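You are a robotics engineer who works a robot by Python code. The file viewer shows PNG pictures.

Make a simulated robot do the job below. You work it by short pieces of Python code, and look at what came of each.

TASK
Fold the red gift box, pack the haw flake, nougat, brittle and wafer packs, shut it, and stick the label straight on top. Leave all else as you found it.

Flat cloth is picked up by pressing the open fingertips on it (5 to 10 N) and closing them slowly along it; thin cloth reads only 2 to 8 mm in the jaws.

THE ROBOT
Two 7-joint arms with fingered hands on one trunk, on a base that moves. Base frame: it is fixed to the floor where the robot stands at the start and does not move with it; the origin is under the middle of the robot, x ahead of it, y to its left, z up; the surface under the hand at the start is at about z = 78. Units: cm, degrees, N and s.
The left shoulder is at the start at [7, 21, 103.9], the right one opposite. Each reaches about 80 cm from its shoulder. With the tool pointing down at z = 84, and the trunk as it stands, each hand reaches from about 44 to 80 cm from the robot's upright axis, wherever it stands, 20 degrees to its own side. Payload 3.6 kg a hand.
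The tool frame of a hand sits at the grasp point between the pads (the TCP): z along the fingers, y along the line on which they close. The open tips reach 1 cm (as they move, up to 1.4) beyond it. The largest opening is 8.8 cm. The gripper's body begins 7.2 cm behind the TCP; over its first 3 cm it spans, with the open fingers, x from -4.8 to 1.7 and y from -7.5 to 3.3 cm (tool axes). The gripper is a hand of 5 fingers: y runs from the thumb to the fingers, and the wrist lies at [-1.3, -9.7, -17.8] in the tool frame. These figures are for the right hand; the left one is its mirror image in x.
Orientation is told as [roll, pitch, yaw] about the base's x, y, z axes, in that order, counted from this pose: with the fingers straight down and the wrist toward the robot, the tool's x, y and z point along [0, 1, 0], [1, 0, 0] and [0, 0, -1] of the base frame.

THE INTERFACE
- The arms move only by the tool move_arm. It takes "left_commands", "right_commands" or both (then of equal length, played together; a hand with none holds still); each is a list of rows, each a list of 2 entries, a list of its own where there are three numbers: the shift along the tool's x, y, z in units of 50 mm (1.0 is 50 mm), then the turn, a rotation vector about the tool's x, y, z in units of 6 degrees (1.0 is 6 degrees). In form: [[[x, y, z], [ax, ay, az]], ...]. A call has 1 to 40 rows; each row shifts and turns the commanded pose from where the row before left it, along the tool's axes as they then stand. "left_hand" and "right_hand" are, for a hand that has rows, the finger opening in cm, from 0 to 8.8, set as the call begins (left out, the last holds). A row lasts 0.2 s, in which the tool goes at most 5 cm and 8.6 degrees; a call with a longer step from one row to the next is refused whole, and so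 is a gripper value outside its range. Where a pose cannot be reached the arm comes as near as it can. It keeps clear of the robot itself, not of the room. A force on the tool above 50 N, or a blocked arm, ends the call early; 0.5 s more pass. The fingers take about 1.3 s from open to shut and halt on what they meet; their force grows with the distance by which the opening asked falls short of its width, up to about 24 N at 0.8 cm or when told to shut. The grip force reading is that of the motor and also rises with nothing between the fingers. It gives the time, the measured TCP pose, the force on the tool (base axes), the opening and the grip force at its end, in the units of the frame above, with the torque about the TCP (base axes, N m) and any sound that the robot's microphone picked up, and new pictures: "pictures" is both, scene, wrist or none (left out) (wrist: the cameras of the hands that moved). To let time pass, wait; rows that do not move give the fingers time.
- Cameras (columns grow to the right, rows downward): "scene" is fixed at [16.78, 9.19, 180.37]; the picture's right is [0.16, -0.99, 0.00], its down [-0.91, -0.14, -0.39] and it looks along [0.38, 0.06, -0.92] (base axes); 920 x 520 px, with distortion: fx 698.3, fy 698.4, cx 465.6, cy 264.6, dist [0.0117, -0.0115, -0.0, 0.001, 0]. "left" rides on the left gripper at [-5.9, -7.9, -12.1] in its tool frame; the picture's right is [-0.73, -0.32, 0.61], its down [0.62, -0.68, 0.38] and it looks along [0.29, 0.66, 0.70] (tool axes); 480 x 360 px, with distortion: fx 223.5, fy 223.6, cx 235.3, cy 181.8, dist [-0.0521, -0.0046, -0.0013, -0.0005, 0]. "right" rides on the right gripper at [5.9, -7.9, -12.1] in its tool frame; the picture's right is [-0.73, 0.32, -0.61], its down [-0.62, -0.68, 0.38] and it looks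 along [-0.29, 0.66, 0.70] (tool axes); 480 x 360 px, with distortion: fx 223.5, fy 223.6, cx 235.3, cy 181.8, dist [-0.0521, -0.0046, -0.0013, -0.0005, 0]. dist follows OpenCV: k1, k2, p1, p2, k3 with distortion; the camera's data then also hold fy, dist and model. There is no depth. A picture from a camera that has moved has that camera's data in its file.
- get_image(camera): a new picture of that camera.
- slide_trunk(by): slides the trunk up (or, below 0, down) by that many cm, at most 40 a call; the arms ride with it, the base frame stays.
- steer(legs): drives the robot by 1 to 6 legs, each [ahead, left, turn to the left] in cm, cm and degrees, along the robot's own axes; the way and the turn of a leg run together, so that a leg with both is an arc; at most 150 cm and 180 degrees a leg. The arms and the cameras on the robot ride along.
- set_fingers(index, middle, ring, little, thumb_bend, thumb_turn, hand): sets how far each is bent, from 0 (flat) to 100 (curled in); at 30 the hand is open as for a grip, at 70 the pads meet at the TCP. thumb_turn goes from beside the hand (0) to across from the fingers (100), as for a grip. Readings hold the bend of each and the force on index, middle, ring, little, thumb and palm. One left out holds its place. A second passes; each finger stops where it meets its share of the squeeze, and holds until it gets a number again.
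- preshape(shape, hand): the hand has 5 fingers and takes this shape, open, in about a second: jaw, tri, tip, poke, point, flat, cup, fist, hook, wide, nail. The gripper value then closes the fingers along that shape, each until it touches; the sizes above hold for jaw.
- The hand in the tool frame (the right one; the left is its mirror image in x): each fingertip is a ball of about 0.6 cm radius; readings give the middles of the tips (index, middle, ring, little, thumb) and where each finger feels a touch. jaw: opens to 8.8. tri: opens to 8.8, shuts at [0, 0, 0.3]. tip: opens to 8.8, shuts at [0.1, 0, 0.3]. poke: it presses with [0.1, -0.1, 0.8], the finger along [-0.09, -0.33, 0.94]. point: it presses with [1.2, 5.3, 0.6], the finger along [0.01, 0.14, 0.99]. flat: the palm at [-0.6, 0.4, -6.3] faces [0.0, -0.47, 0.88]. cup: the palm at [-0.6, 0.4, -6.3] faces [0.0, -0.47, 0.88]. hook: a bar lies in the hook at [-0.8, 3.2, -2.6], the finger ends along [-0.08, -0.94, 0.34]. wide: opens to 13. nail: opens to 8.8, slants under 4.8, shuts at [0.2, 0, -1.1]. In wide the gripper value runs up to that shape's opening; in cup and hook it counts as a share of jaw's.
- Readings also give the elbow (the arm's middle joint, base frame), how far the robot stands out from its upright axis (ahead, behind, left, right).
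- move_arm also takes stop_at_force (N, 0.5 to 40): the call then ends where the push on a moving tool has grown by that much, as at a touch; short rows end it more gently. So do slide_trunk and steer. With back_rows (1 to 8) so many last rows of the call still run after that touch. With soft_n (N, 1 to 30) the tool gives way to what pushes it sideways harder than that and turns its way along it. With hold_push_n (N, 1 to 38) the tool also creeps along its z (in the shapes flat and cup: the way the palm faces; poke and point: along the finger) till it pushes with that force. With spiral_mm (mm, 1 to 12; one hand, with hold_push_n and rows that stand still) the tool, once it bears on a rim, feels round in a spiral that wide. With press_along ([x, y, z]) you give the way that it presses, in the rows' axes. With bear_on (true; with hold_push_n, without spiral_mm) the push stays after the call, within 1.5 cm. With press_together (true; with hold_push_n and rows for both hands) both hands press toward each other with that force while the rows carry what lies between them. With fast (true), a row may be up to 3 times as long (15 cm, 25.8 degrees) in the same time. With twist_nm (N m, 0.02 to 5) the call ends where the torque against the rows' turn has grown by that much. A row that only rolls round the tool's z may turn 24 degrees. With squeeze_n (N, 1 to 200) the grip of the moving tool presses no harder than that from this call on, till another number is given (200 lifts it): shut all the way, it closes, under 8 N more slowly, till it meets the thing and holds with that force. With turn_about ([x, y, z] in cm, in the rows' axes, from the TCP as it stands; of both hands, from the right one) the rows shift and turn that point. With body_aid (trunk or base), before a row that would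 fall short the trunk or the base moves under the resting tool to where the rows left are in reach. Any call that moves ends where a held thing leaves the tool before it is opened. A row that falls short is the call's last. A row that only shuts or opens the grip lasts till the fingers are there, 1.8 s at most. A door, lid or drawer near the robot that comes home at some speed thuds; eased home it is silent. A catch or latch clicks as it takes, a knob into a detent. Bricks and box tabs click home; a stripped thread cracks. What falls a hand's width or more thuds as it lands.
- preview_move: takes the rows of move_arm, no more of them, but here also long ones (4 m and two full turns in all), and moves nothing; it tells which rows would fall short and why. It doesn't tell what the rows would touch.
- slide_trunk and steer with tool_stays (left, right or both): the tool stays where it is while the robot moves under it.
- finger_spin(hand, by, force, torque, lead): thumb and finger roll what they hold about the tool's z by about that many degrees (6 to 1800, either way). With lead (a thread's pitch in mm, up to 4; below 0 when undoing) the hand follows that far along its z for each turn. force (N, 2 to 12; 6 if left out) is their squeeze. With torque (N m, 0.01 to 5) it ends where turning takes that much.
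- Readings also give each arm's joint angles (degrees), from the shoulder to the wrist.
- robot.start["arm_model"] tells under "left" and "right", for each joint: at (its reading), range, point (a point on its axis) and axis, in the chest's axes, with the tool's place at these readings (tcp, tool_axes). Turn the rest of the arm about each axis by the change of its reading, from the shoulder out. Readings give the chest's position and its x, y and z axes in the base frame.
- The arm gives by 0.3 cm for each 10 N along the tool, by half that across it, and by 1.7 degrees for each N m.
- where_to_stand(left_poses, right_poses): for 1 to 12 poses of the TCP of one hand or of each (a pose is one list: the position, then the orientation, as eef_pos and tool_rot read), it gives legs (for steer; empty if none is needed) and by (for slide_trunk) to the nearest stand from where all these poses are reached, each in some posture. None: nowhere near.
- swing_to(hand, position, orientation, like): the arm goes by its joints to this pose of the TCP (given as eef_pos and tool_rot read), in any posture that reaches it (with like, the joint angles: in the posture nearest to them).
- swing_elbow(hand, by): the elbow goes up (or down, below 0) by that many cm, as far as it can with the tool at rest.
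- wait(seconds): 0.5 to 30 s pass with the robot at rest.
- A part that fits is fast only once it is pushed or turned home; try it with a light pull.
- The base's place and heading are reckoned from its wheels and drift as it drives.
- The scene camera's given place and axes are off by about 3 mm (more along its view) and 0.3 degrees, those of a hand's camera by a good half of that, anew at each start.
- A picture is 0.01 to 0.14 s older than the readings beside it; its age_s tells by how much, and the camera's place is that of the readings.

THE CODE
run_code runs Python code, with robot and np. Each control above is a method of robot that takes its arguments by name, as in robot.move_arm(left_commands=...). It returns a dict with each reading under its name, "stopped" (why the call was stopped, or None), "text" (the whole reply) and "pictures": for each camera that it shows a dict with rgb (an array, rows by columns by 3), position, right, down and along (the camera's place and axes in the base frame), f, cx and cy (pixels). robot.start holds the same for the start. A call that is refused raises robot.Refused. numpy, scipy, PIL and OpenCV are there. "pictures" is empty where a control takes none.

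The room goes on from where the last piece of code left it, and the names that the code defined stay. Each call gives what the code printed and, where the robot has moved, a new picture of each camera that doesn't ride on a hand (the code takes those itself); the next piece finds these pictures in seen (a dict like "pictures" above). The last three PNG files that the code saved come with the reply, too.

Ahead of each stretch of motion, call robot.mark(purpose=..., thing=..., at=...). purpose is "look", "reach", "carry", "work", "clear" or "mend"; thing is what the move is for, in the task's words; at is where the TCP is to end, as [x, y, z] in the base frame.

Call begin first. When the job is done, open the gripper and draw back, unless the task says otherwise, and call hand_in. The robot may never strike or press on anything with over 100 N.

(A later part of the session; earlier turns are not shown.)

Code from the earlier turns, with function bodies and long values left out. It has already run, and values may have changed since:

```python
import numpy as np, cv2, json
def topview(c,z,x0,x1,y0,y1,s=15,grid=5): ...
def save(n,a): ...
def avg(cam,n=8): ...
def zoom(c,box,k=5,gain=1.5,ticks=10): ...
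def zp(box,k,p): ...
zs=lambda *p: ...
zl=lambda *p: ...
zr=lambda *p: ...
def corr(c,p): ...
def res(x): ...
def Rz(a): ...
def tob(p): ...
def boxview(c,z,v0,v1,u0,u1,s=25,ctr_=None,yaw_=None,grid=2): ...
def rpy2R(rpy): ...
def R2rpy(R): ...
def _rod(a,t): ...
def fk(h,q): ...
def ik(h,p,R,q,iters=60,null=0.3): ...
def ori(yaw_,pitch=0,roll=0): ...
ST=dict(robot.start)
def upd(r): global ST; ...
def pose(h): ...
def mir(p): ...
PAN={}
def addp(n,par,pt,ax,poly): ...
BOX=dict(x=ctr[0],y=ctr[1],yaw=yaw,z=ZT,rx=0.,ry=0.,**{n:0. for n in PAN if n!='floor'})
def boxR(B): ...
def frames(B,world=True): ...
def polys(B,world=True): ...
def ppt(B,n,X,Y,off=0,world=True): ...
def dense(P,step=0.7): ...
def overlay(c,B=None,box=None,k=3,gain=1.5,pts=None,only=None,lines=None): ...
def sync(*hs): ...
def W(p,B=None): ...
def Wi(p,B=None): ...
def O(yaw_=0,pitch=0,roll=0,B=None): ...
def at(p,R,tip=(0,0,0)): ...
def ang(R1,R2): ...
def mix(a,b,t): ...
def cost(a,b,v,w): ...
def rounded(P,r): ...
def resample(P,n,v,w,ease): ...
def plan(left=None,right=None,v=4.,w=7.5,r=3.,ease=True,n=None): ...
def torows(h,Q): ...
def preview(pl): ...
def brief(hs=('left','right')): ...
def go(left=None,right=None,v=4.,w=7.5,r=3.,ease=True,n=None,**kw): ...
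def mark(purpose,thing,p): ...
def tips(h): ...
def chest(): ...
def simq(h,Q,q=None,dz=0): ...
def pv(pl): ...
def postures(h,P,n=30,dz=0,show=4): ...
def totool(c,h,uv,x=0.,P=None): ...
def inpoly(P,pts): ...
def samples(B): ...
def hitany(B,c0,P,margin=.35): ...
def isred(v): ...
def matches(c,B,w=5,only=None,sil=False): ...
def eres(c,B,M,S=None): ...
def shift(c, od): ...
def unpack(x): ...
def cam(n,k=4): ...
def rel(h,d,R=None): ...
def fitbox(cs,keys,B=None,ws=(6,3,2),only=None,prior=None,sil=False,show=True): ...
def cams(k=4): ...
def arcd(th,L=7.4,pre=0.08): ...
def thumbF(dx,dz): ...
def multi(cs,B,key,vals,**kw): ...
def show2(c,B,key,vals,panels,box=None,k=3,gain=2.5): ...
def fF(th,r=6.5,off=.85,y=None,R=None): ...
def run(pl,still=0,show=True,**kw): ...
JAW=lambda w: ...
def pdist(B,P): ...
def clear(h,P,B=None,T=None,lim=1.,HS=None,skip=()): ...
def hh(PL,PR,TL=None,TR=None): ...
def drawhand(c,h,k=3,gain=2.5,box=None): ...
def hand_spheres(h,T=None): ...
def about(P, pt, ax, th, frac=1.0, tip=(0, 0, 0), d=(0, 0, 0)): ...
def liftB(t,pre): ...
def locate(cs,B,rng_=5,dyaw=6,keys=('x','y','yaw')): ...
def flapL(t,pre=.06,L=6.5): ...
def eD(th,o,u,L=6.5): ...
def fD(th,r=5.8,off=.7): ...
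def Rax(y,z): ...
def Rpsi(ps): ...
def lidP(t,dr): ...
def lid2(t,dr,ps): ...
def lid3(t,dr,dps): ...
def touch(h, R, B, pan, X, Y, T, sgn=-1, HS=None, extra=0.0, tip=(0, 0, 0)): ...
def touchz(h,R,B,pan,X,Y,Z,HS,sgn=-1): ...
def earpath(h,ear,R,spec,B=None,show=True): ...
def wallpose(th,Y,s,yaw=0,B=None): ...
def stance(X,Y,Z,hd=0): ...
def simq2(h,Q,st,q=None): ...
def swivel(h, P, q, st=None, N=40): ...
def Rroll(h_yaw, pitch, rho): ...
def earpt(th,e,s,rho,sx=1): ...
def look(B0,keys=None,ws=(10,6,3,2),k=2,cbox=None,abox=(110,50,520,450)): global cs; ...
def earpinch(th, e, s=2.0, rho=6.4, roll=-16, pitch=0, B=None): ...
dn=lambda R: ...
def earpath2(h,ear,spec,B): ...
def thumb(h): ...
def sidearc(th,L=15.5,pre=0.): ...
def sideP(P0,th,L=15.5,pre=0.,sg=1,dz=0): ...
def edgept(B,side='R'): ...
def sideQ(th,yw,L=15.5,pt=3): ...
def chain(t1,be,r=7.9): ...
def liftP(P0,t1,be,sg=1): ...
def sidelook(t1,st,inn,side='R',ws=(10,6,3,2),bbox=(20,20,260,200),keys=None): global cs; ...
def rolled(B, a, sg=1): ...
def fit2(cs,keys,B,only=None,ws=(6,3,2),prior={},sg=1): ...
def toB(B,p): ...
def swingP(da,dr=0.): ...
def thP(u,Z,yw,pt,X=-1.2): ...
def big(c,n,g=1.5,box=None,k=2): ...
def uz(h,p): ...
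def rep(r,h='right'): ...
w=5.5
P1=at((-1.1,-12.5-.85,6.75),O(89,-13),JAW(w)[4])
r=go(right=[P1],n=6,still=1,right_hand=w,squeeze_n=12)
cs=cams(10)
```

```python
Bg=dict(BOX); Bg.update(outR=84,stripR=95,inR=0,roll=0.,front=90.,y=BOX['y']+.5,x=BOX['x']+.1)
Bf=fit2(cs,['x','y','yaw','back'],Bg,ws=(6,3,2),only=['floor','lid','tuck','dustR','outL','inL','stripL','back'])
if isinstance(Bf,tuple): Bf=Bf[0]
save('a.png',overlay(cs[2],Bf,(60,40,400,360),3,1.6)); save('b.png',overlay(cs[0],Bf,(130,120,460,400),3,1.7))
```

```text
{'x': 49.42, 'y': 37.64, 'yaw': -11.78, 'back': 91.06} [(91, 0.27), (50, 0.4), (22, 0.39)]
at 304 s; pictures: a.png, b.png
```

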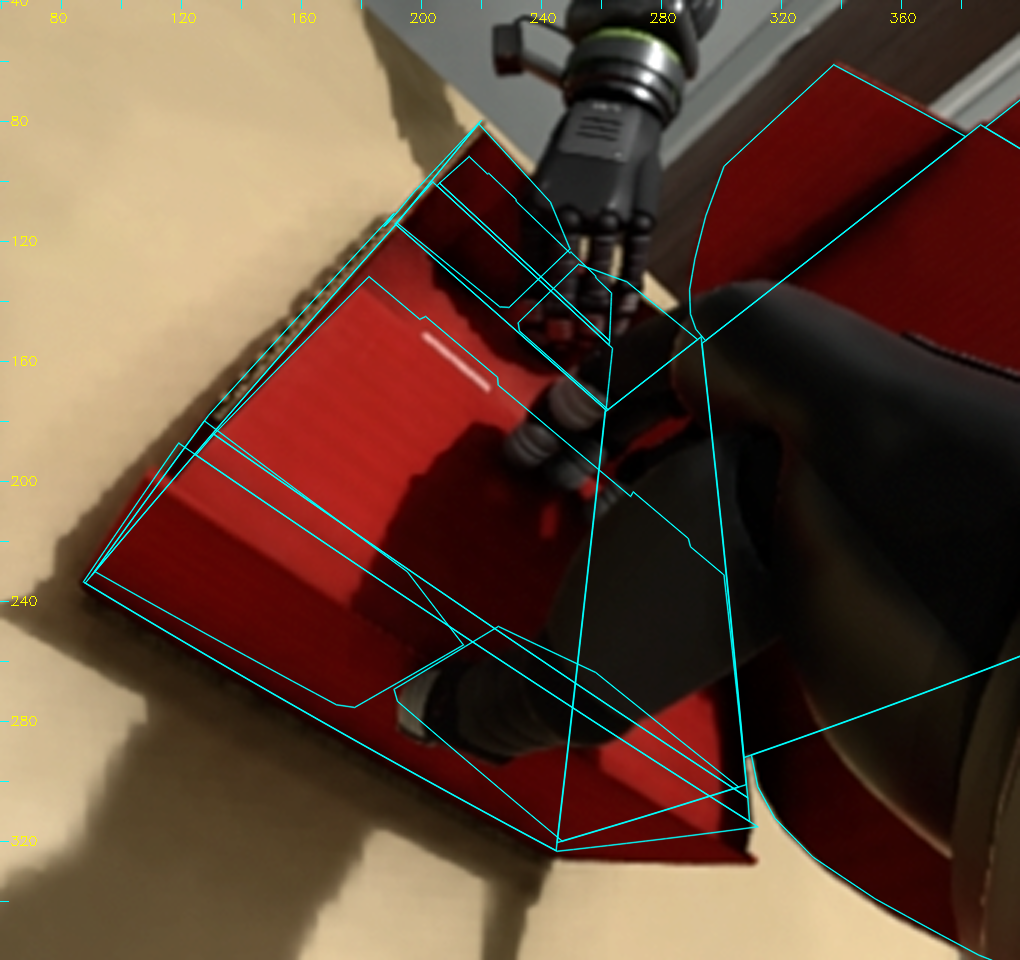

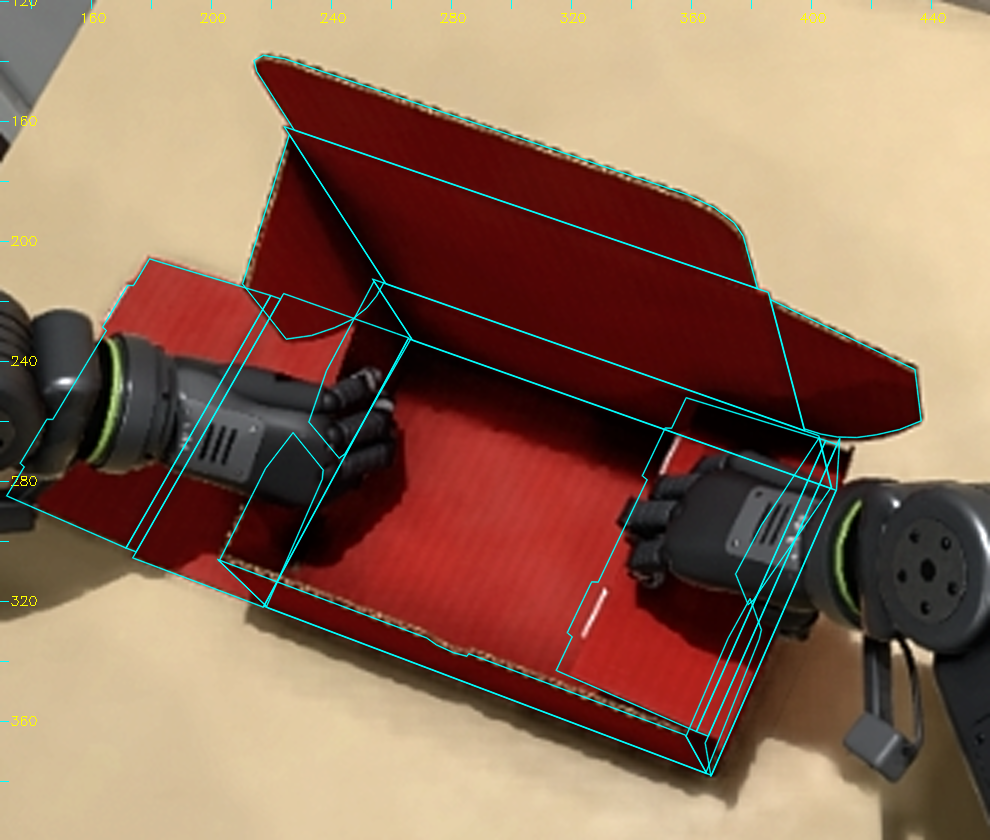

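```python
BOX.update(x=49.42,y=37.64,yaw=-11.78,roll=0.,front=90.,back=91.)
PL=rel('left',(.1,0,.48)); PR=rel('right',(0,-.1,.4))
mark('mend','red gift box: back wall and right inner wall',PR[0])
r=go(left=[PL],right=[PR],n=3,still=3); rep(r); print(ST['left_mean force'])
cs=cams(4)
Bg=dict(BOX); Bg.update(outR=81,stripR=95,inR=0,back=88.5,front=87)
Bf=fit2(cs,['x','y','yaw','back'],Bg,ws=(6,3,2),only=['floor','lid','tuck','dustR','outL','inL','stripL','back'])
save('a.png',overlay(cs[2],Bf,(60,40,400,360),3,1.6)); save('b.png',overlay(cs[0],Bf,(130,120,460,400),3,1.7))
```

```text
t 305.5 stopped: None ["left joints allow a turn about the tool's z of: [170.0, -10.0]", "right joints allow a turn about the tool's z of: [210.0, -50.0]", 'stops so far: 1, the hardest at 52 N']
left box [ 1.81 11.76  2.  ] rpy [ 37.6  -0.1 -99.9] err [ 0.16 -0.06 -0.63] 0.2 F [0.4, -0.1, 1.9] w 0.01 ff [14.1, 6.1, 0.8, 0.0, 21.7, 0.2] q [50, 69, -74, 111, 86, -26, -73]
right box [ -1.28 -10.79   8.02] rpy [  0.2 -13.   88.7] err [-0.1   0.   -0.09] 0.2 F [-0.7, -0.2, 1.3] w 5.06 ff [1.3, 0.0, 0.1, 0.1, 0.6, 0.1] q [66, 33, -73, 87, 109, -60, -56]
right_contact_force: [-0.7, -0.2, 1.3]
right_mean force: [0.08, -0.17, 0.82]
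right_grip_width: 5.06
right_gripper_force: 0.8
right_shape: jaw
right_bend: [48.0, 44.0, 51.0, 51.0, 48.0, 100.0]
right_finger forces: [1.3, 0.0, 0.1, 0.1, 0.6, 0.1]
right_fingertips: [[0.46, 2.98, 0.36], [-0.93, 3.48, 0.32], [-2.4, 2.63, -0.02], [-3.56, 2.88, -1.0], [-0.02, -3.04, 0.32]]
right_touch: [[0.76, 3.2, 1.0], -, -, -, [0.14, -2.45, 0.42]]
tips(X,u,Z) [[-1.68, 4.7, 8.34], [-0.28, 5.15, 8.48], [1.17, 4.21, 8.62], [2.34, 4.21, 9.63], [-1.33, -1.18, 7.02]]
right box [ -1.28 -10.79   8.02] rpy [  0.2 -13.   88.7] err [-0.1   0.   -0.09] 0.2 F [-0.7, -0.2, 1.3] w 5.06 ff [1.3, 0.0, 0.1, 0.1, 0.6, 0.1] q [66, 33, -73, 87, 109, -60, -56]
[0.46, 0.92, 0.89]
{'x': 49.55, 'y': 37.99, 'yaw': -11.55, 'back': 89.94} [(94, 0.4), (51, 0.73), (19, 0.91)]
at 306 s; pictures: scene, a.png, b.png
```

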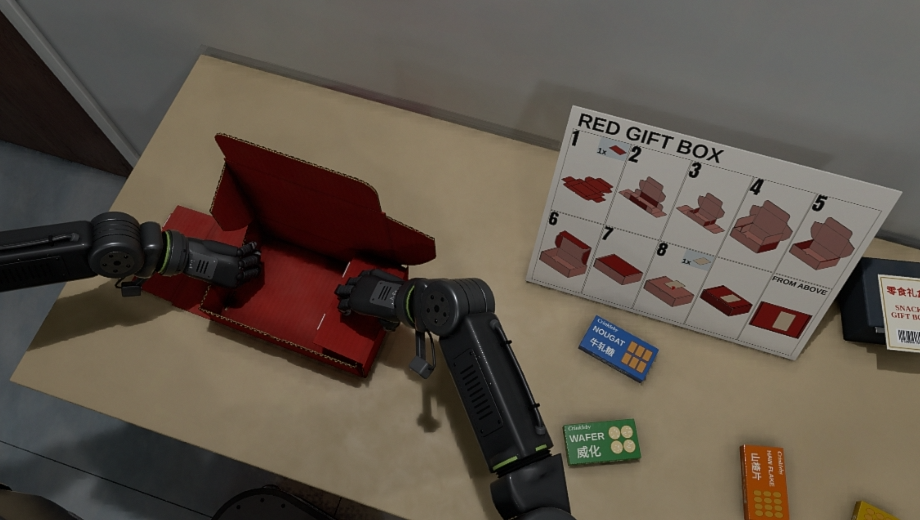

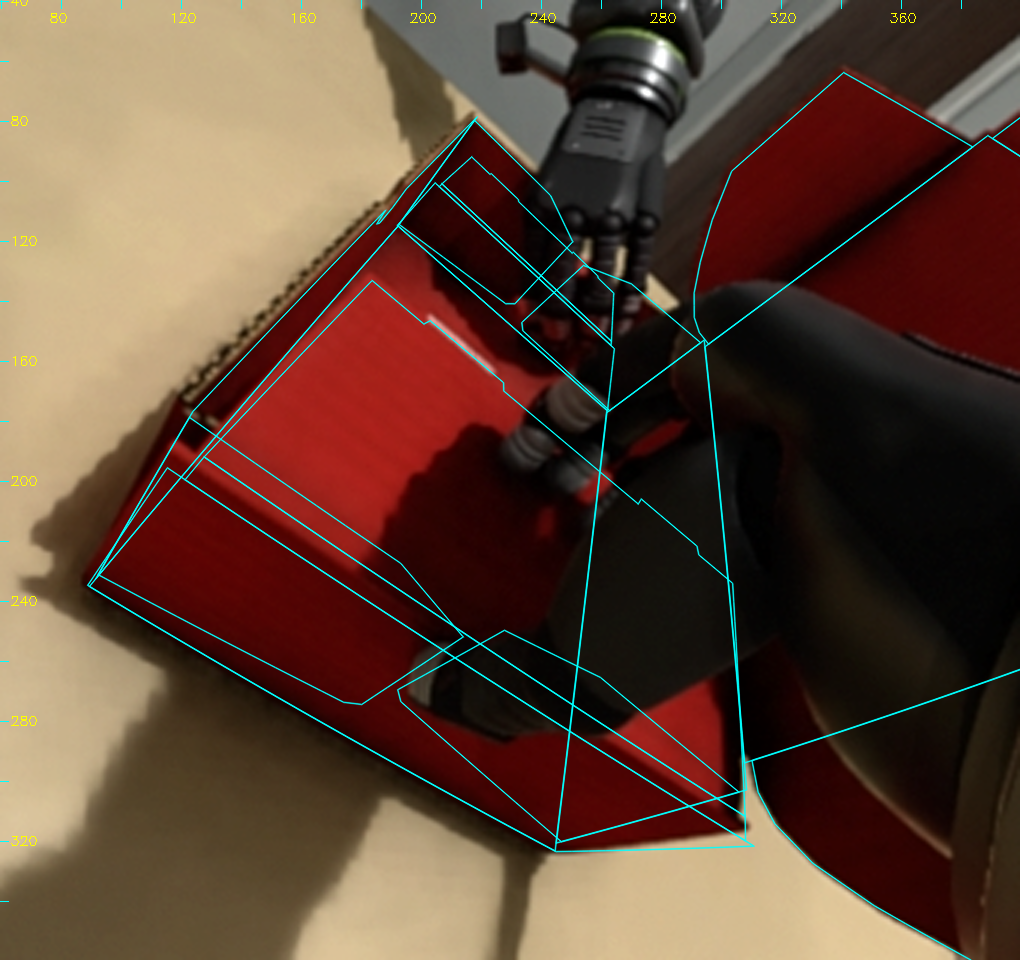

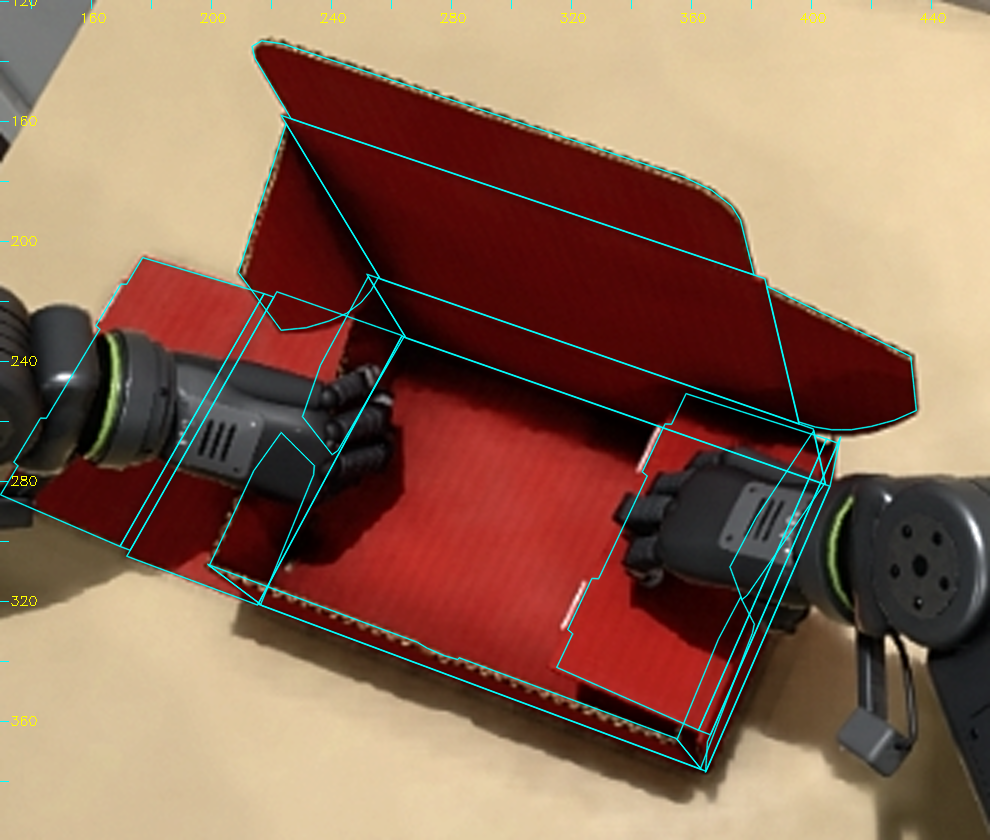

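```python
BOX.update(x=49.55,y=37.99,yaw=-11.55,front=85.,back=90.)
TT=np.array(ST['right_fingertips']); tp=TT[4]
def tP(u,Z,pt,X=-1.,tip=None,yw=89.5): return at((X,-12.5+u,Z),O(yw,pt),tp if tip is None else tip)
WPs=[tP(-.85,6.7,-12),tP(-.8,5.6,-6),tP(-.8,4.2,0)]
for P,phi in zip(WPs,(95,114,135)):
    b=dict(BOX); b.update(outR=90,stripR=90,inR=phi-90)
    print(phi,(Wi(P[0])+[0,12.5,0]).round(2),clear('right',P,b,lim=.5))
b.update(inR=90)
for Z in(3.2,2.6,2.0,1.4):
    P=at((-1,-12.5+.27,Z),O(89.5,0)); print(Z,clear('right',P,b,T=JAW(.75),lim=.4))
pv(plan(right=WPs,v=1.2,w=4))
```

```text
95 [-0.99  2.06  7.65] [(-0.07, 'index', 'inR'), (0.1, 'thumb', 'outR'), (0.11, 'middle', 'inR'), (0.19, 'ring', 'inR'), (0.33, 'thumb', 'stripR')]
114 [-0.99  2.19  6.24] [(-0.18, 'index', 'inR'), (-0.04, 'ring', 'inR'), (0.05, 'thumb', 'outR'), (0.1, 'middle', 'inR'), (0.37, 'thumb', 'stripR')]
135 [-0.99  2.24  4.52] [(0.05, 'thumb', 'outR'), (0.09, 'index', 'inR'), (0.1, 'ring', 'inR'), (0.36, 'thumb', 'stripR'), (0.47, 'middle', 'inR')]
3.2 [(-0.69, 'ring', 'earBR'), (-0.58, 'little', 'earBR'), (-0.07, 'little', 'inR'), (-0.06, 'ring', 'inR'), (-0.05, 'middle', 'inR'), (-0.04, 'index', 'inR'), (0.01, 'middle', 'earBR'), (0.01, 'thumb', 'outR'), (0.08, 'index', 'earFR'), (0.24, 'middle', 'earFR')]
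2.6 [(-0.69, 'ring', 'earBR'), (-0.58, 'little', 'earBR'), (-0.07, 'little', 'inR'), (-0.06, 'ring', 'inR'), (-0.05, 'middle', 'inR'), (-0.04, 'index', 'inR'), (0.01, 'middle', 'earBR'), (0.01, 'thumb', 'outR'), (0.08, 'index', 'earFR'), (0.21, 'middle', 'earFR')]
2.0 [(-0.69, 'ring', 'earBR'), (-0.58, 'little', 'earBR'), (-0.07, 'little', 'inR'), (-0.06, 'ring', 'inR'), (-0.05, 'middle', 'inR'), (-0.04, 'index', 'inR'), (0.01, 'middle', 'earBR'), (0.01, 'thumb', 'outR'), (0.08, 'index', 'earFR'), (0.18, 'middle', 'earFR')]
1.4 [(-0.69, 'ring', 'earBR'), (-0.58, 'little', 'earBR'), (-0.07, 'little', 'inR'), (-0.06, 'ring', 'inR'), (-0.05, 'middle', 'inR'), (-0.04, 'index', 'inR'), (0.01, 'middle', 'earBR'), (0.01, 'thumb', 'outR'), (0.08, 'index', 'earFR'), (0.2, 'middle', 'earFR'), (0.32, 'palm', 'inR'), (0.32, 'palm', 'stripR'), (0.33, 'index', 'floor'), (0.33, 'middle', 'floor')]
6 rows; ['every row is in reach']
at 306 s; pictures: scene
```

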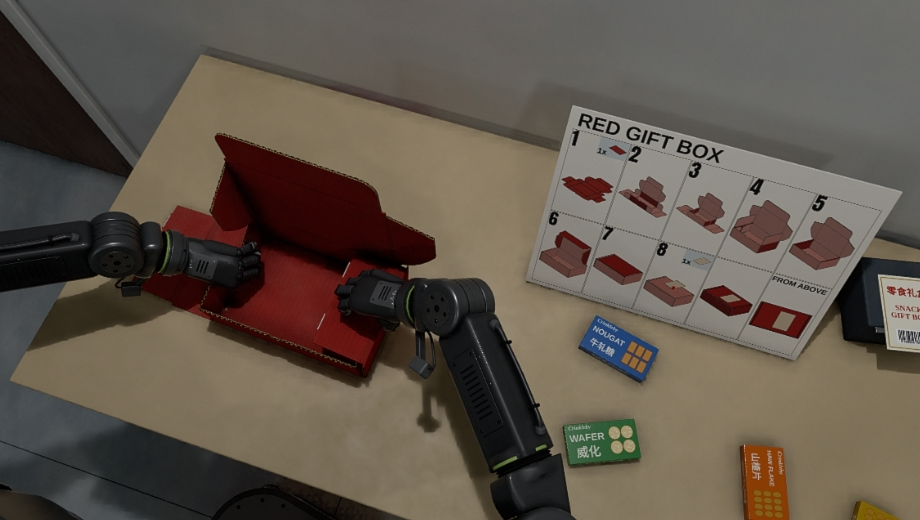

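```python
mark('work','red gift box: right inner wall',WPs[-1][0])
r=go(right=WPs,v=1.,w=3.5,r=1.,stop_at_force=7,still=1); rep(r); brief(('left',))
cs=cams(4); big(cs[2],'a.png',1.5); big(cs[0],'b.png',1.8,(190,200,440,390),4); big(cs[1],'c.png',2,(0,0,240,200),4)
```

```text
t 306.6 stopped: stopped in row 3 (right hand): the held thing left the tool; the commanded pose is now the measured one ["right joints allow a turn about the tool's z of: [210.0, -50.0]", 'stops so far: 1, the hardest at 52 N', 'stopped in row 3 (right hand): the held thing left the tool; the commanded pose is now the measured one']
right box [ -1.25 -10.68   7.86] rpy [  0.2 -12.3  89.1] err [-0.33 -0.36  3.34] 12.3 F [0.7, -0.1, 1.7] w 5.62 ff [0.1, 1.3, 0.0, 0.0, 0.0, 0.0] q [66, 32, -74, 86, 110, -59, -57]
Traceback (most recent call last):
  File "code144", line 3, in <module>
    r=go(right=WPs,v=1.,w=3.5,r=1.,stop_at_force=7,still=1); rep(r); brief(('left',))
  File "code10", line 55, in go
    def go(left=None,right=None,v=4.,w=7.5,r=3.,ease=True,n=None,**kw): return run(plan(left,right,v,w,r,ease,n),**kw)
                                                                               ~~~^^^^^^^^^^^^^^^^^^^^^^^^^^^^^^^^^^^^
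  File "code39", line 6, in run
    if r['stopped'] and not('as much as was asked' in r['stopped']): raise RuntimeError(r['stopped'])
                                                                     ^^^^^^^^^^^^^^^^^^^^^^^^^^^^^^^^
RuntimeError: stopped in row 3 (right hand): the held thing left the tool; the commanded pose is now the measured one
at 307 s; pictures: scene
```

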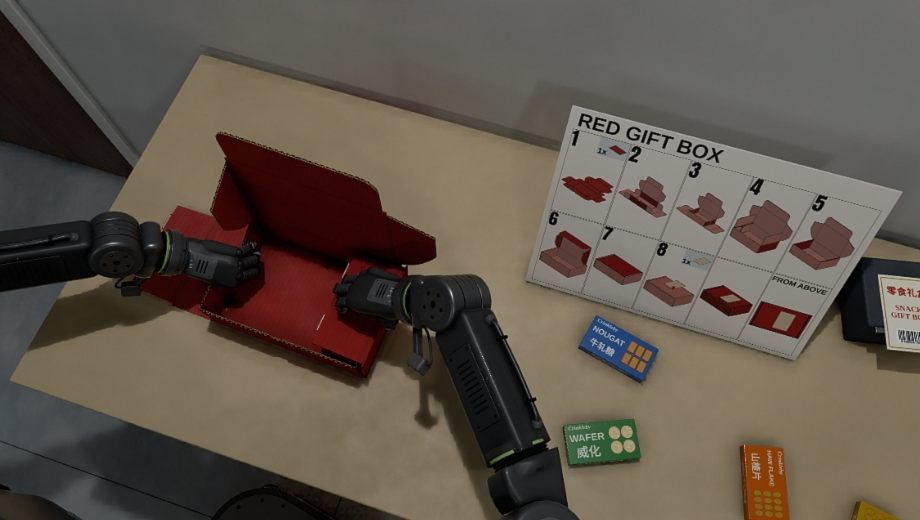

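```python
rep({'text':ST['text']}); brief(('left',))
cs=cams(4)
Bg=dict(BOX); Bg.update(outR=85,stripR=95,inR=0)
Bf=fit2(cs,['x','y','yaw','back'],Bg,ws=(6,3,2),only=['floor','lid','tuck','dustR','outL','inL','stripL','back'])
save('a.png',overlay(cs[2],Bf,(60,40,400,360),3,1.6)); save('b.png',overlay(cs[0],Bf,(130,120,460,400),3,1.7))
```

```text
right_contact_force: [0.7, -0.1, 1.7]
right_grip_width: 5.62
right_gripper_force: 0.0
right_shape: jaw
right_bend: [45.0, 45.0, 45.0, 44.0, 44.0, 99.0]
right_finger forces: [0.1, 1.3, 0.0, 0.0, 0.0, 0.0]
right_fingertips: [[0.49, 3.26, 0.42], [-0.91, 3.28, 0.33], [-2.24, 3.32, 0.04], [-3.51, 3.61, -1.01], [0.03, -3.38, 0.3]]
right_touch: [-, [-0.9, 3.3, 1.08], -, -, -]
stopped in row 3 (right hand): the held thing left the tool; the commanded pose is now the measured one
tips(X,u,Z) [[-1.68, 5.11, 8.14], [-0.28, 5.08, 8.23], [1.05, 5.04, 8.52], [2.32, 5.08, 9.6], [-1.33, -1.41, 6.84]]
right box [ -1.25 -10.68   7.86] rpy [  0.2 -12.3  89.1] err [0. 0. 0.] 0.0 F [0.7, -0.1, 1.7] w 5.62 ff [0.1, 1.3, 0.0, 0.0, 0.0, 0.0] q [66, 32, -74, 86, 110, -59, -57]
left box [ 1.77 11.41  2.04] rpy [  37.6   -0.1 -100.1] err [ 0.14 -0.03 -0.59] 0.2 F [-0.3, 1.0, 1.2] w 0.01 ff [15.0, 4.4, 1.1, 0.0, 21.0, 0.3] q [50, 69, -74, 111, 86, -26, -74]
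{'x': 49.51, 'y': 37.92, 'yaw': -11.54, 'back': 89.52} [(97, 0.29), (46, 0.73), (19, 0.12)]
at 307 s; pictures: a.png, b.png
```

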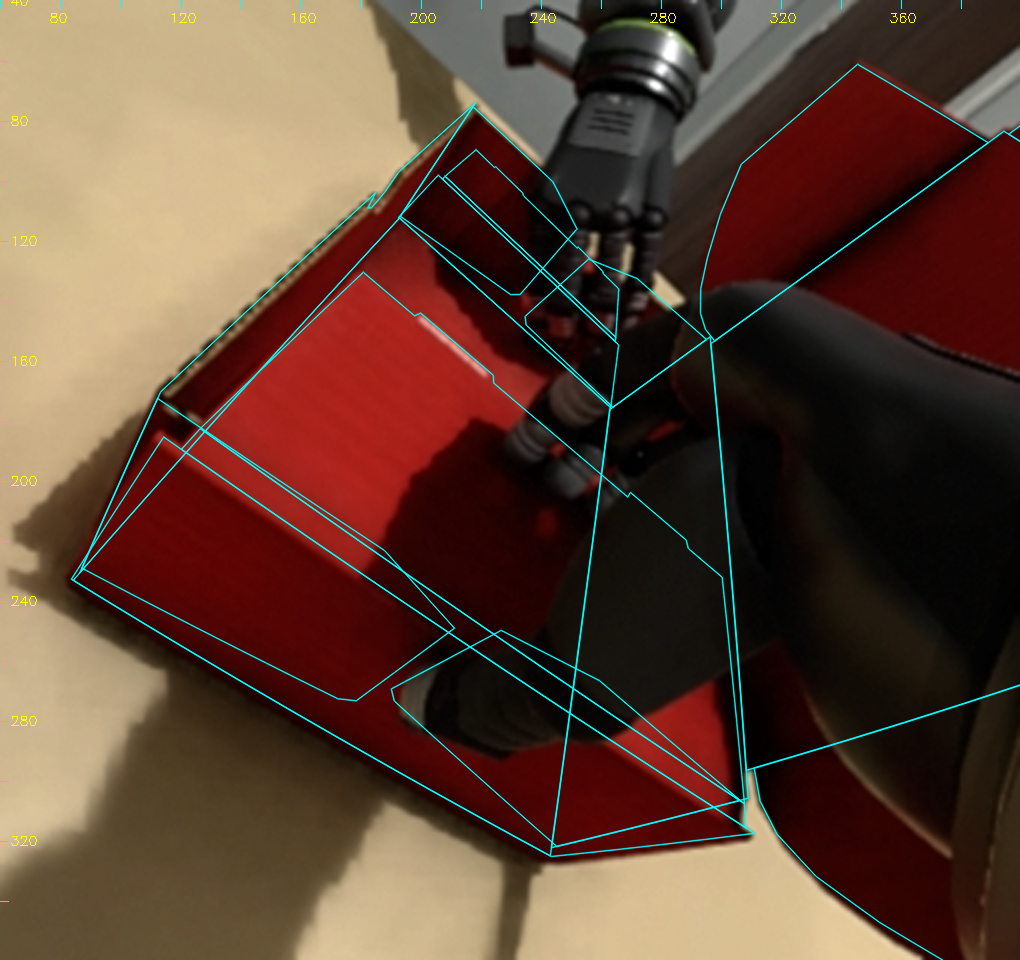

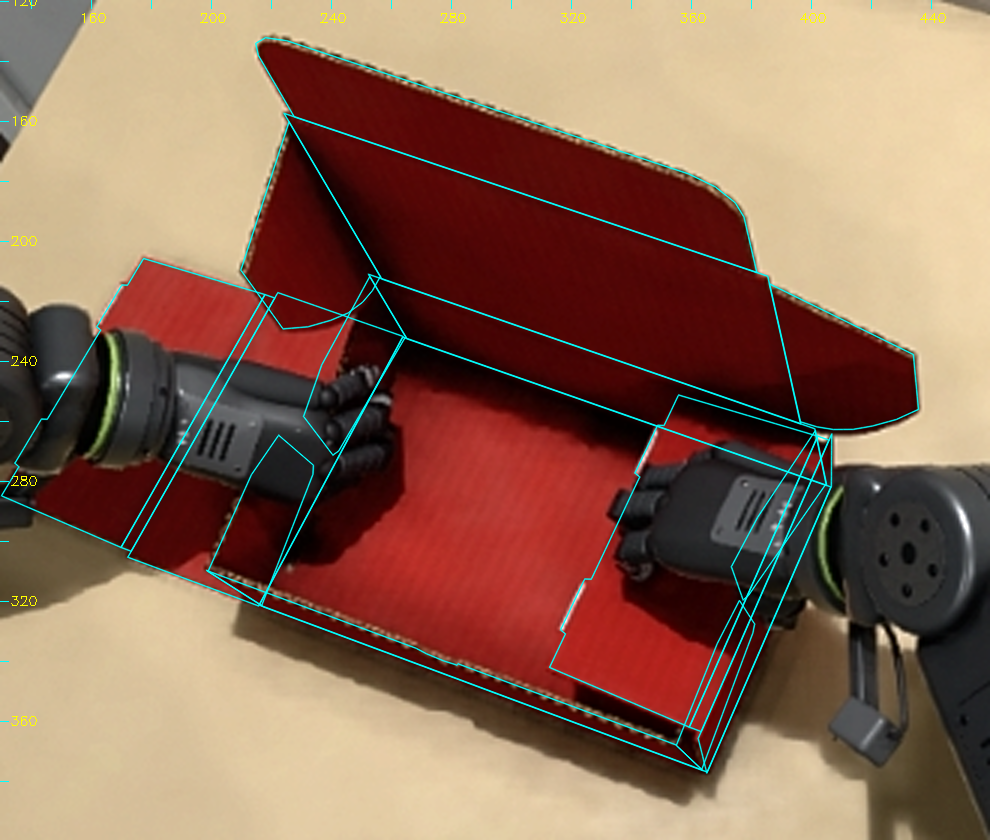

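```python
BOX.update(x=49.52,y=37.94,yaw=-11.55)
w=4.7; tp=np.array([0,-3.0,.3])
WPs=[tP(-.9,6.7,-11.5),tP(-.82,5.6,-6),tP(-.8,4.2,0)]
mark('work','red gift box: right inner wall',WPs[-1][0])
try: r=go(right=WPs,v=1.,w=3.5,r=1.,stop_at_force=7,still=1,right_hand=w,squeeze_n=8)
except RuntimeError as e: print(e)
rep({'text':ST['text']}); brief(('left',))
cs=cams(4); big(cs[2],'a.png',1.5); big(cs[0],'b.png',1.8,(190,200,440,390),4); big(cs[1],'c.png',2,(0,0,240,200),4)
```

```text
t 308.6 stopped: None ["right joints allow a turn about the tool's z of: [190.0, -50.0]", 'stops so far: 1, the hardest at 52 N']
right box [ -0.96 -10.39   4.48] rpy [-0.3  0.  89.6] err [-0.   -0.09 -0.02] 0.3 F [0.5, -0.4, 3.4] w 4.35 ff [0.1, 0.1, 2.8, 0.1, 0.6, 0.0] q [70, 27, -81, 84, 100, -61, -50]
right_contact_force: [0.5, -0.4, 3.4]
right_grip_width: 4.35
right_gripper_force: 0.0
right_shape: jaw
right_bend: [50.0, 51.0, 55.0, 55.0, 50.0, 100.0]
right_finger forces: [0.1, 0.1, 2.8, 0.1, 0.6, 0.0]
right_fingertips: [[0.51, 2.76, 0.28], [-0.89, 2.73, 0.26], [-2.32, 2.41, -0.06], [-3.62, 2.46, -0.95], [0.04, -2.91, 0.37]]
right_touch: [-, -, [-2.5, 2.18, 0.6], -, [0.06, -2.32, 0.25]]
tips(X,u,Z) [[-1.45, 4.87, 4.19], [-0.05, 4.83, 4.22], [1.38, 4.5, 4.55], [2.67, 4.55, 5.45], [-1.01, -0.8, 4.11]]
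right box [ -0.96 -10.39   4.48] rpy [-0.3  0.  89.6] err [-0.   -0.09 -0.02] 0.3 F [0.5, -0.4, 3.4] w 4.35 ff [0.1, 0.1, 2.8, 0.1, 0.6, 0.0] q [70, 27, -81, 84, 100, -61, -50]
left box [ 1.71 11.32  2.08] rpy [  37.6   -0.2 -100. ] err [ 0.03 -0.15 -0.55] 0.3 F [-0.9, 0.9, 0.4] w 0.01 ff [15.2, 4.5, 1.0, 0.0, 21.7, 0.1] q [49, 69, -74, 111, 86, -26, -74]
at 309 s; pictures: scene, a.png, b.png, c.png
```

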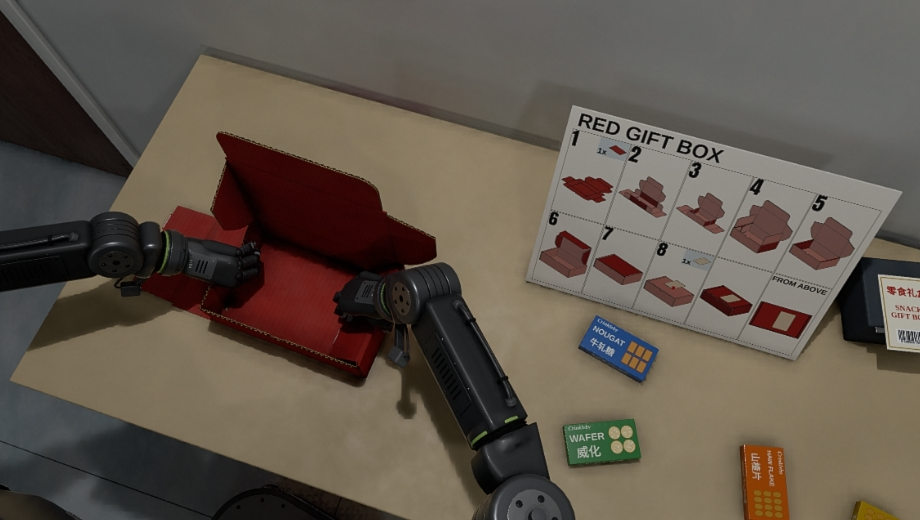

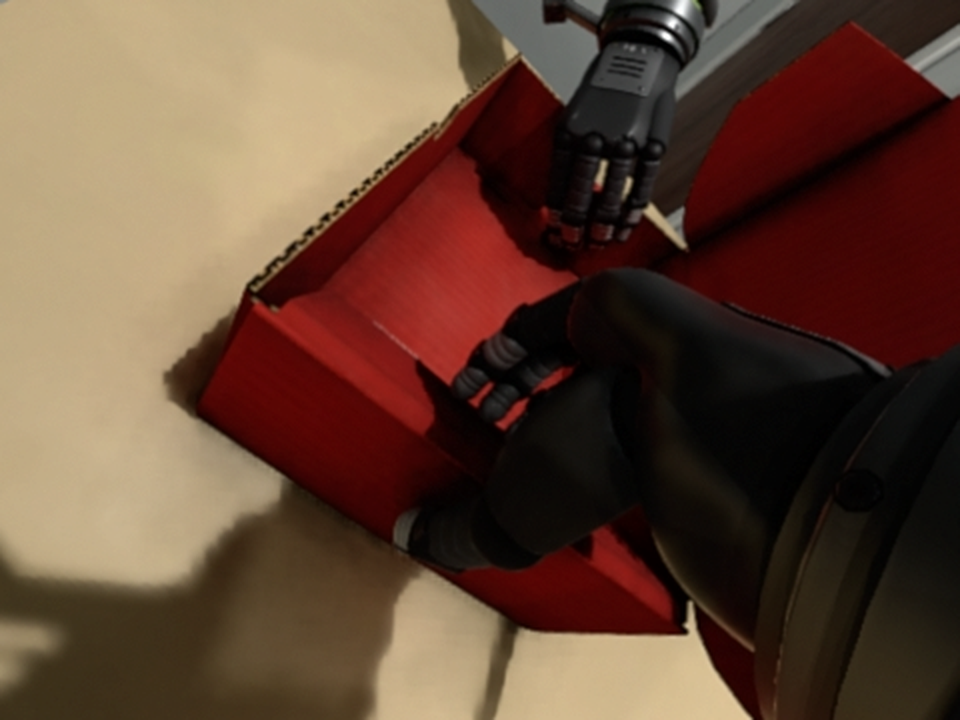

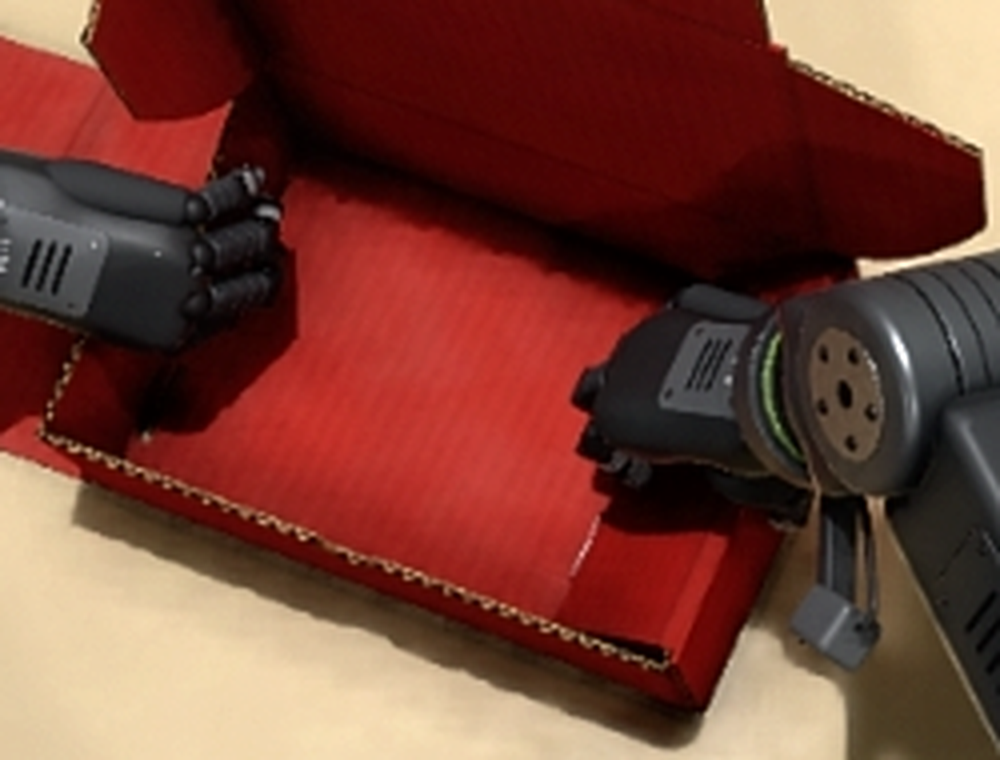

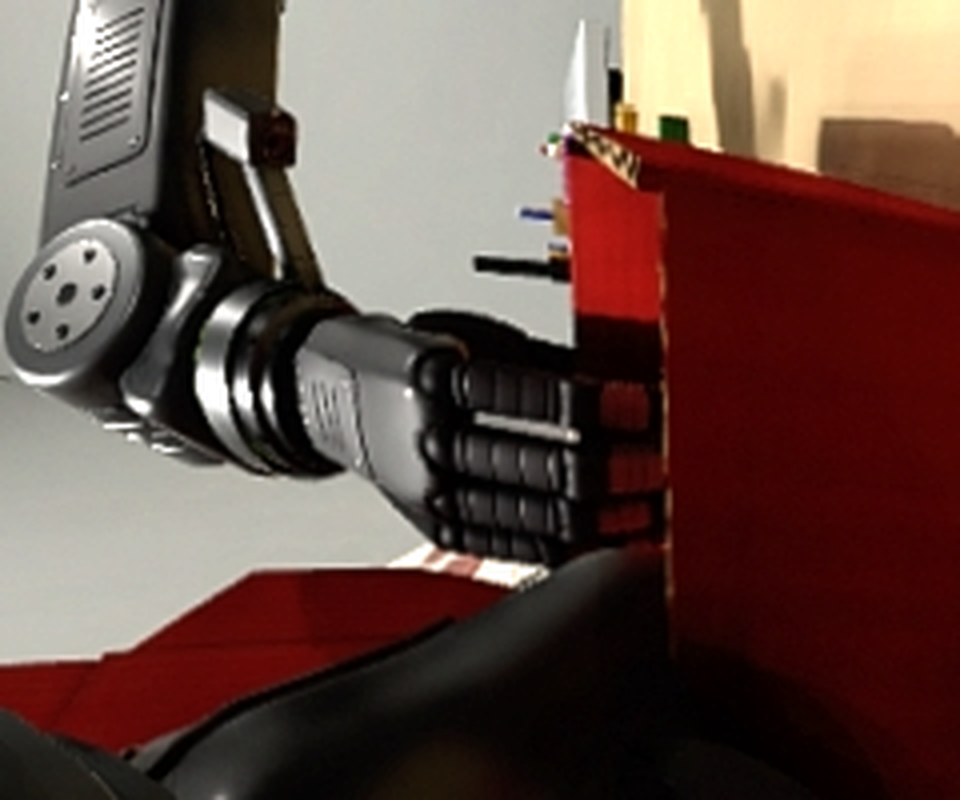

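```python
P1=at((-.9,-12.5+1.1,3.3),O(89.7,0)); P2=at((-.9,-12.5+.3,2.5),O(89.7,0))
mark('work','red gift box: right inner wall',P2[0])
try: r=go(right=[P1,P2],n=4,ease=False,r=.8,still=4,right_hand=0,squeeze_n=7.5)
except RuntimeError as e: print(e)
rep({'text':ST['text']}); brief(('left',))
cs=cams(4); big(cs[2],'a.png',1.5); big(cs[0],'b.png',1.8,(190,200,440,390),4); big(cs[1],'c.png',2,(0,0,240,200),4)
```

```text
t 310.6 stopped: None ["right joints allow a turn about the tool's z of: [190.0, -50.0]", 'stops so far: 1, the hardest at 52 N']
right box [ -0.9  -12.21   2.37] rpy [-0.1 -0.1 89.8] err [-0.01 -0.01 -0.13] 0.1 F [0.4, 2.5, 2.1] w 2.86 ff [3.4, 2.7, 0.4, 0.1, 4.1, 0.0] q [68, 29, -81, 82, 100, -61, -54]
right_contact_force: [0.4, 2.5, 2.1]
right_mean force: [0.38, 1.96, 2.36]
right_grip_width: 2.86
right_gripper_force: 6.9
right_shape: jaw
right_bend: [58.0, 58.0, 58.0, 62.0, 58.0, 100.0]
right_finger forces: [3.4, 2.7, 0.4, 0.1, 4.1, 0.0]
right_fingertips: [[0.56, 2.0, 0.27], [-0.93, 2.06, 0.3], [-2.31, 1.97, 0.01], [-3.63, 1.63, -0.95], [-0.07, -1.63, 0.11]]
right_touch: [[0.5, 1.71, 0.46], [-0.91, 1.59, 0.35], [-2.33, 1.5, 0.21], -, [0.01, -1.17, 0.04]]
tips(X,u,Z) [[-1.45, 2.29, 2.1], [0.04, 2.35, 2.07], [1.41, 2.25, 2.36], [2.73, 1.9, 3.33], [-0.84, -1.34, 2.25]]
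right box [ -0.9  -12.21   2.37] rpy [-0.1 -0.1 89.8] err [-0.01 -0.01 -0.13] 0.1 F [0.4, 2.5, 2.1] w 2.86 ff [3.4, 2.7, 0.4, 0.1, 4.1, 0.0] q [68, 29, -81, 82, 100, -61, -54]
left box [ 1.72 11.28  2.08] rpy [  37.6    0.1 -100.2] err [ 0.03 -0.19 -0.55] 0.3 F [-0.3, -0.4, 1.1] w 0.01 ff [13.4, 4.9, 1.9, 1.2, 21.4, 0.5] q [50, 69, -74, 111, 86, -26, -74]
at 311 s; pictures: scene, a.png, b.png, c.png
```

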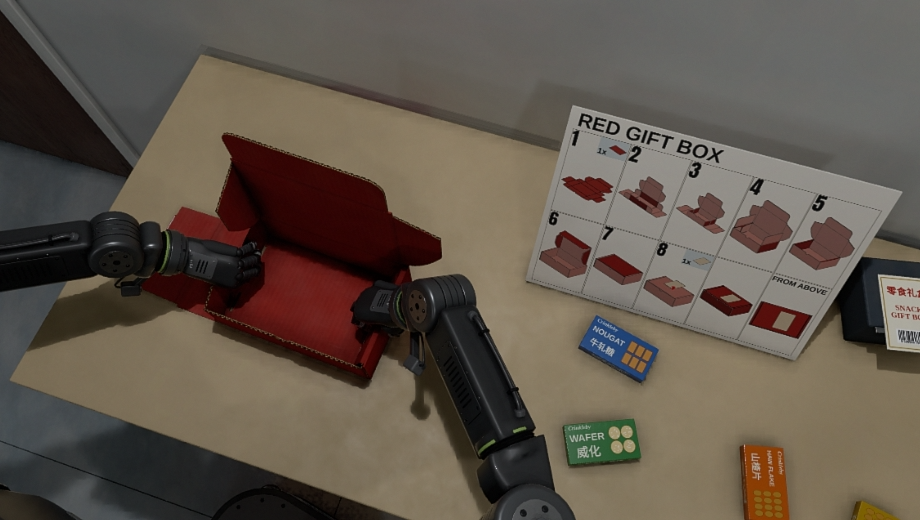

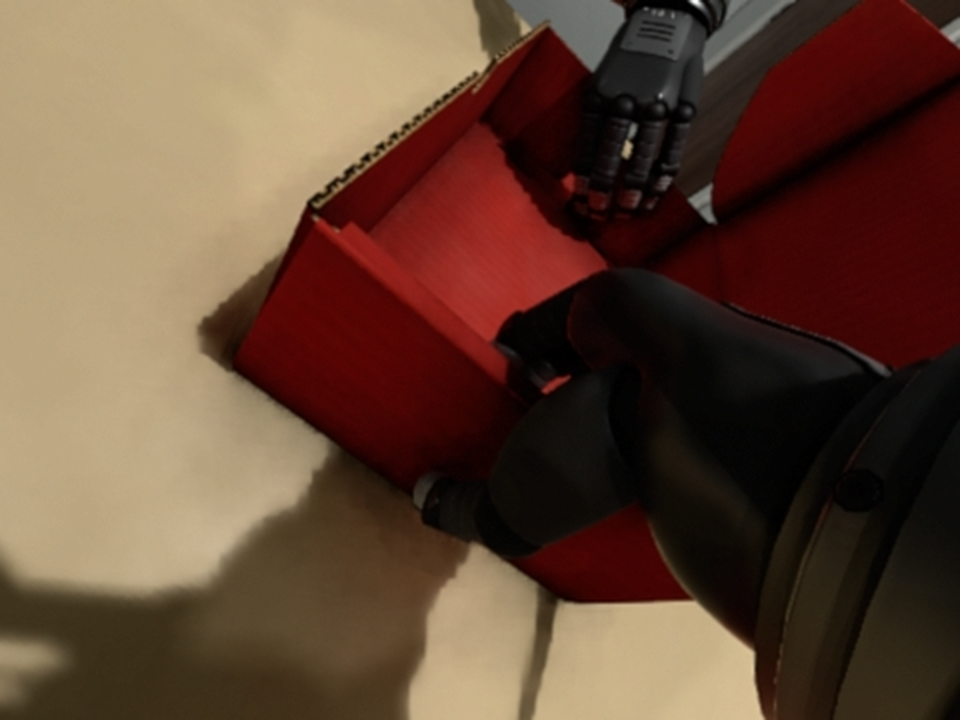

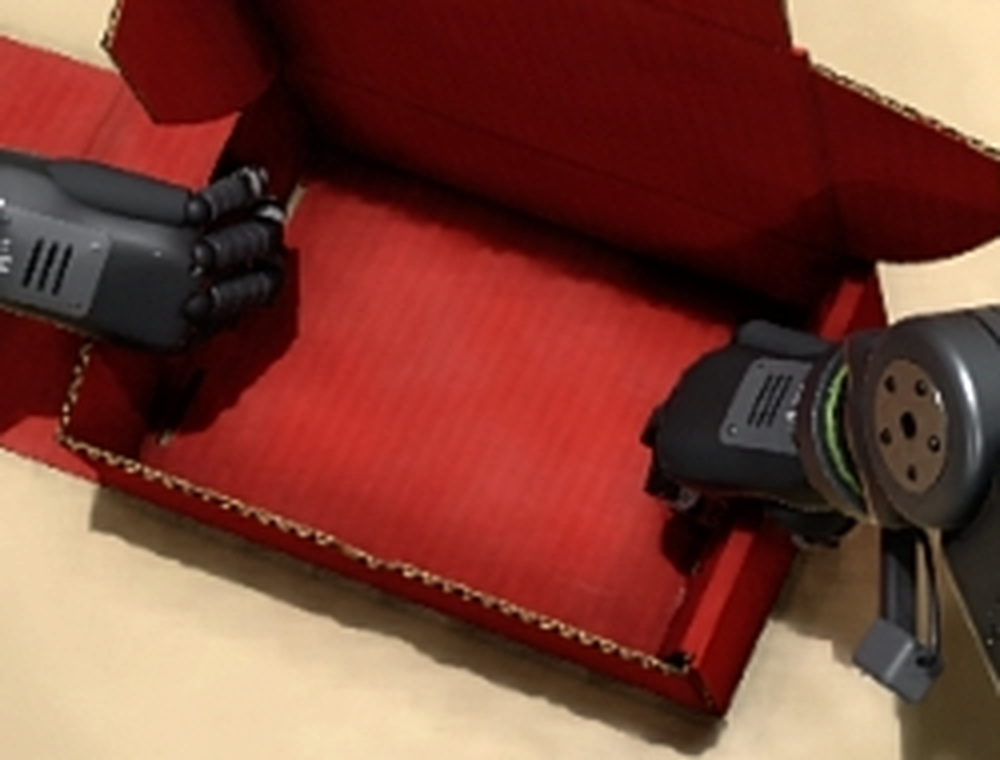

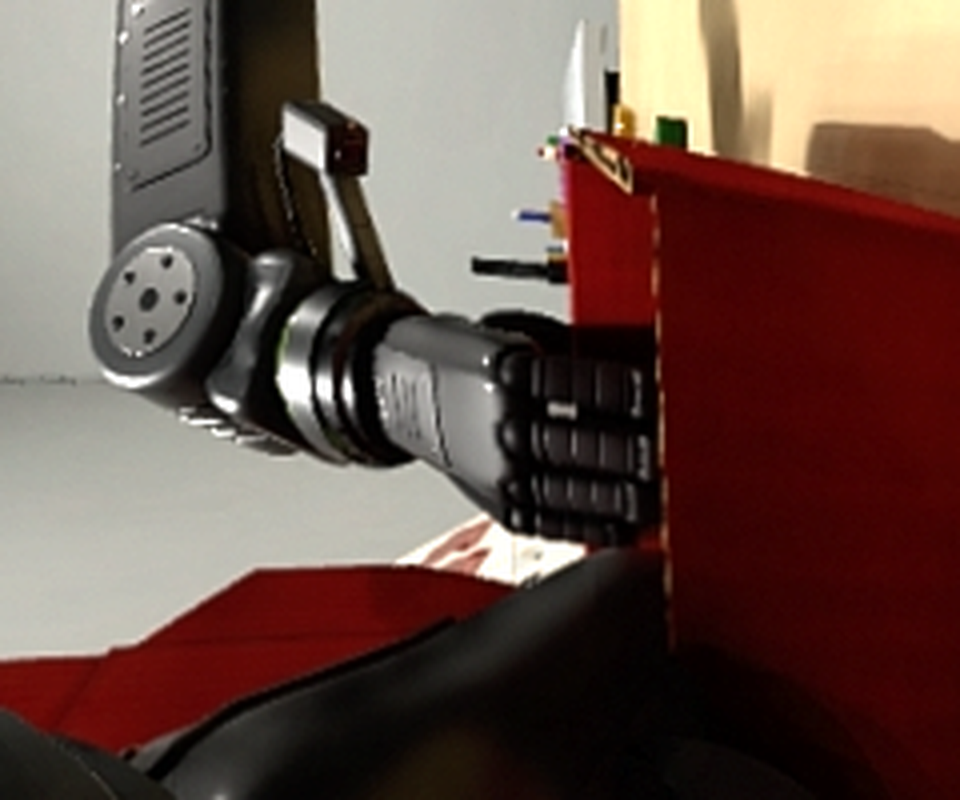

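```python
P2=at((-.9,-12.5-.05,2.4),O(89.7,0))
mark('work','red gift box: right inner wall tabs',P2[0])
try: r=go(right=[P2],n=2,ease=False,still=4,right_hand=0,squeeze_n=24)
except RuntimeError as e: print(e)
rep({'text':ST['text']}); brief(('left',))
cs=cams(4); big(cs[2],'a.png',1.5); big(cs[0],'b.png',1.8,(190,200,440,390),4); big(cs[1],'c.png',2,(0,0,240,200),4)
```

```text
t 312.3 stopped: None ["right joints allow a turn about the tool's z of: [190.0, -50.0]", 'stops so far: 1, the hardest at 52 N']
right box [ -0.89 -12.63   2.4 ] rpy [-0.1 -0.1 89.8] err [-0.01 -0.08 -0.  ] 0.1 F [-1.6, -1.5, 4.0] w 2.21 ff [9.9, 5.3, 1.6, 0.7, 18.4, 0.1] q [67, 29, -80, 82, 100, -61, -55]
right_contact_force: [-1.6, -1.5, 4.0]
right_mean force: [0.1, 1.85, 4.11]
right_grip_width: 2.21
right_gripper_force: 23.7
right_shape: jaw
right_bend: [62.0, 61.0, 61.0, 64.0, 60.0, 100.0]
right_finger forces: [9.9, 5.3, 1.6, 0.7, 18.4, 0.1]
right_fingertips: [[0.5, 1.52, 0.17], [-0.82, 1.71, 0.2], [-2.2, 1.7, -0.03], [-3.66, 1.41, -1.0], [0.0, -1.3, 0.1]]
right_touch: [[0.53, 1.28, 0.26], [-0.89, 1.28, 0.32], [-2.33, 1.29, 0.07], [-3.66, 1.02, -0.87], [-0.06, -0.96, 0.07]]
tips(X,u,Z) [[-1.38, 1.39, 2.23], [-0.06, 1.57, 2.2], [1.32, 1.56, 2.43], [2.78, 1.26, 3.41], [-0.89, -1.43, 2.29]]
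right box [ -0.89 -12.63   2.4 ] rpy [-0.1 -0.1 89.8] err [-0.01 -0.08 -0.  ] 0.1 F [-1.6, -1.5, 4.0] w 2.21 ff [9.9, 5.3, 1.6, 0.7, 18.4, 0.1] q [67, 29, -80, 82, 100, -61, -55]
left box [ 1.78 11.43  2.16] rpy [  37.5    0.  -100.2] err [ 0.12 -0.06 -0.47] 0.1 F [-1.1, -0.5, 0.7] w 0.01 ff [13.4, 4.6, 1.9, 1.5, 21.5, 0.5] q [50, 69, -74, 111, 86, -26, -74]
at 313 s; pictures: scene, a.png, b.png, c.png
```

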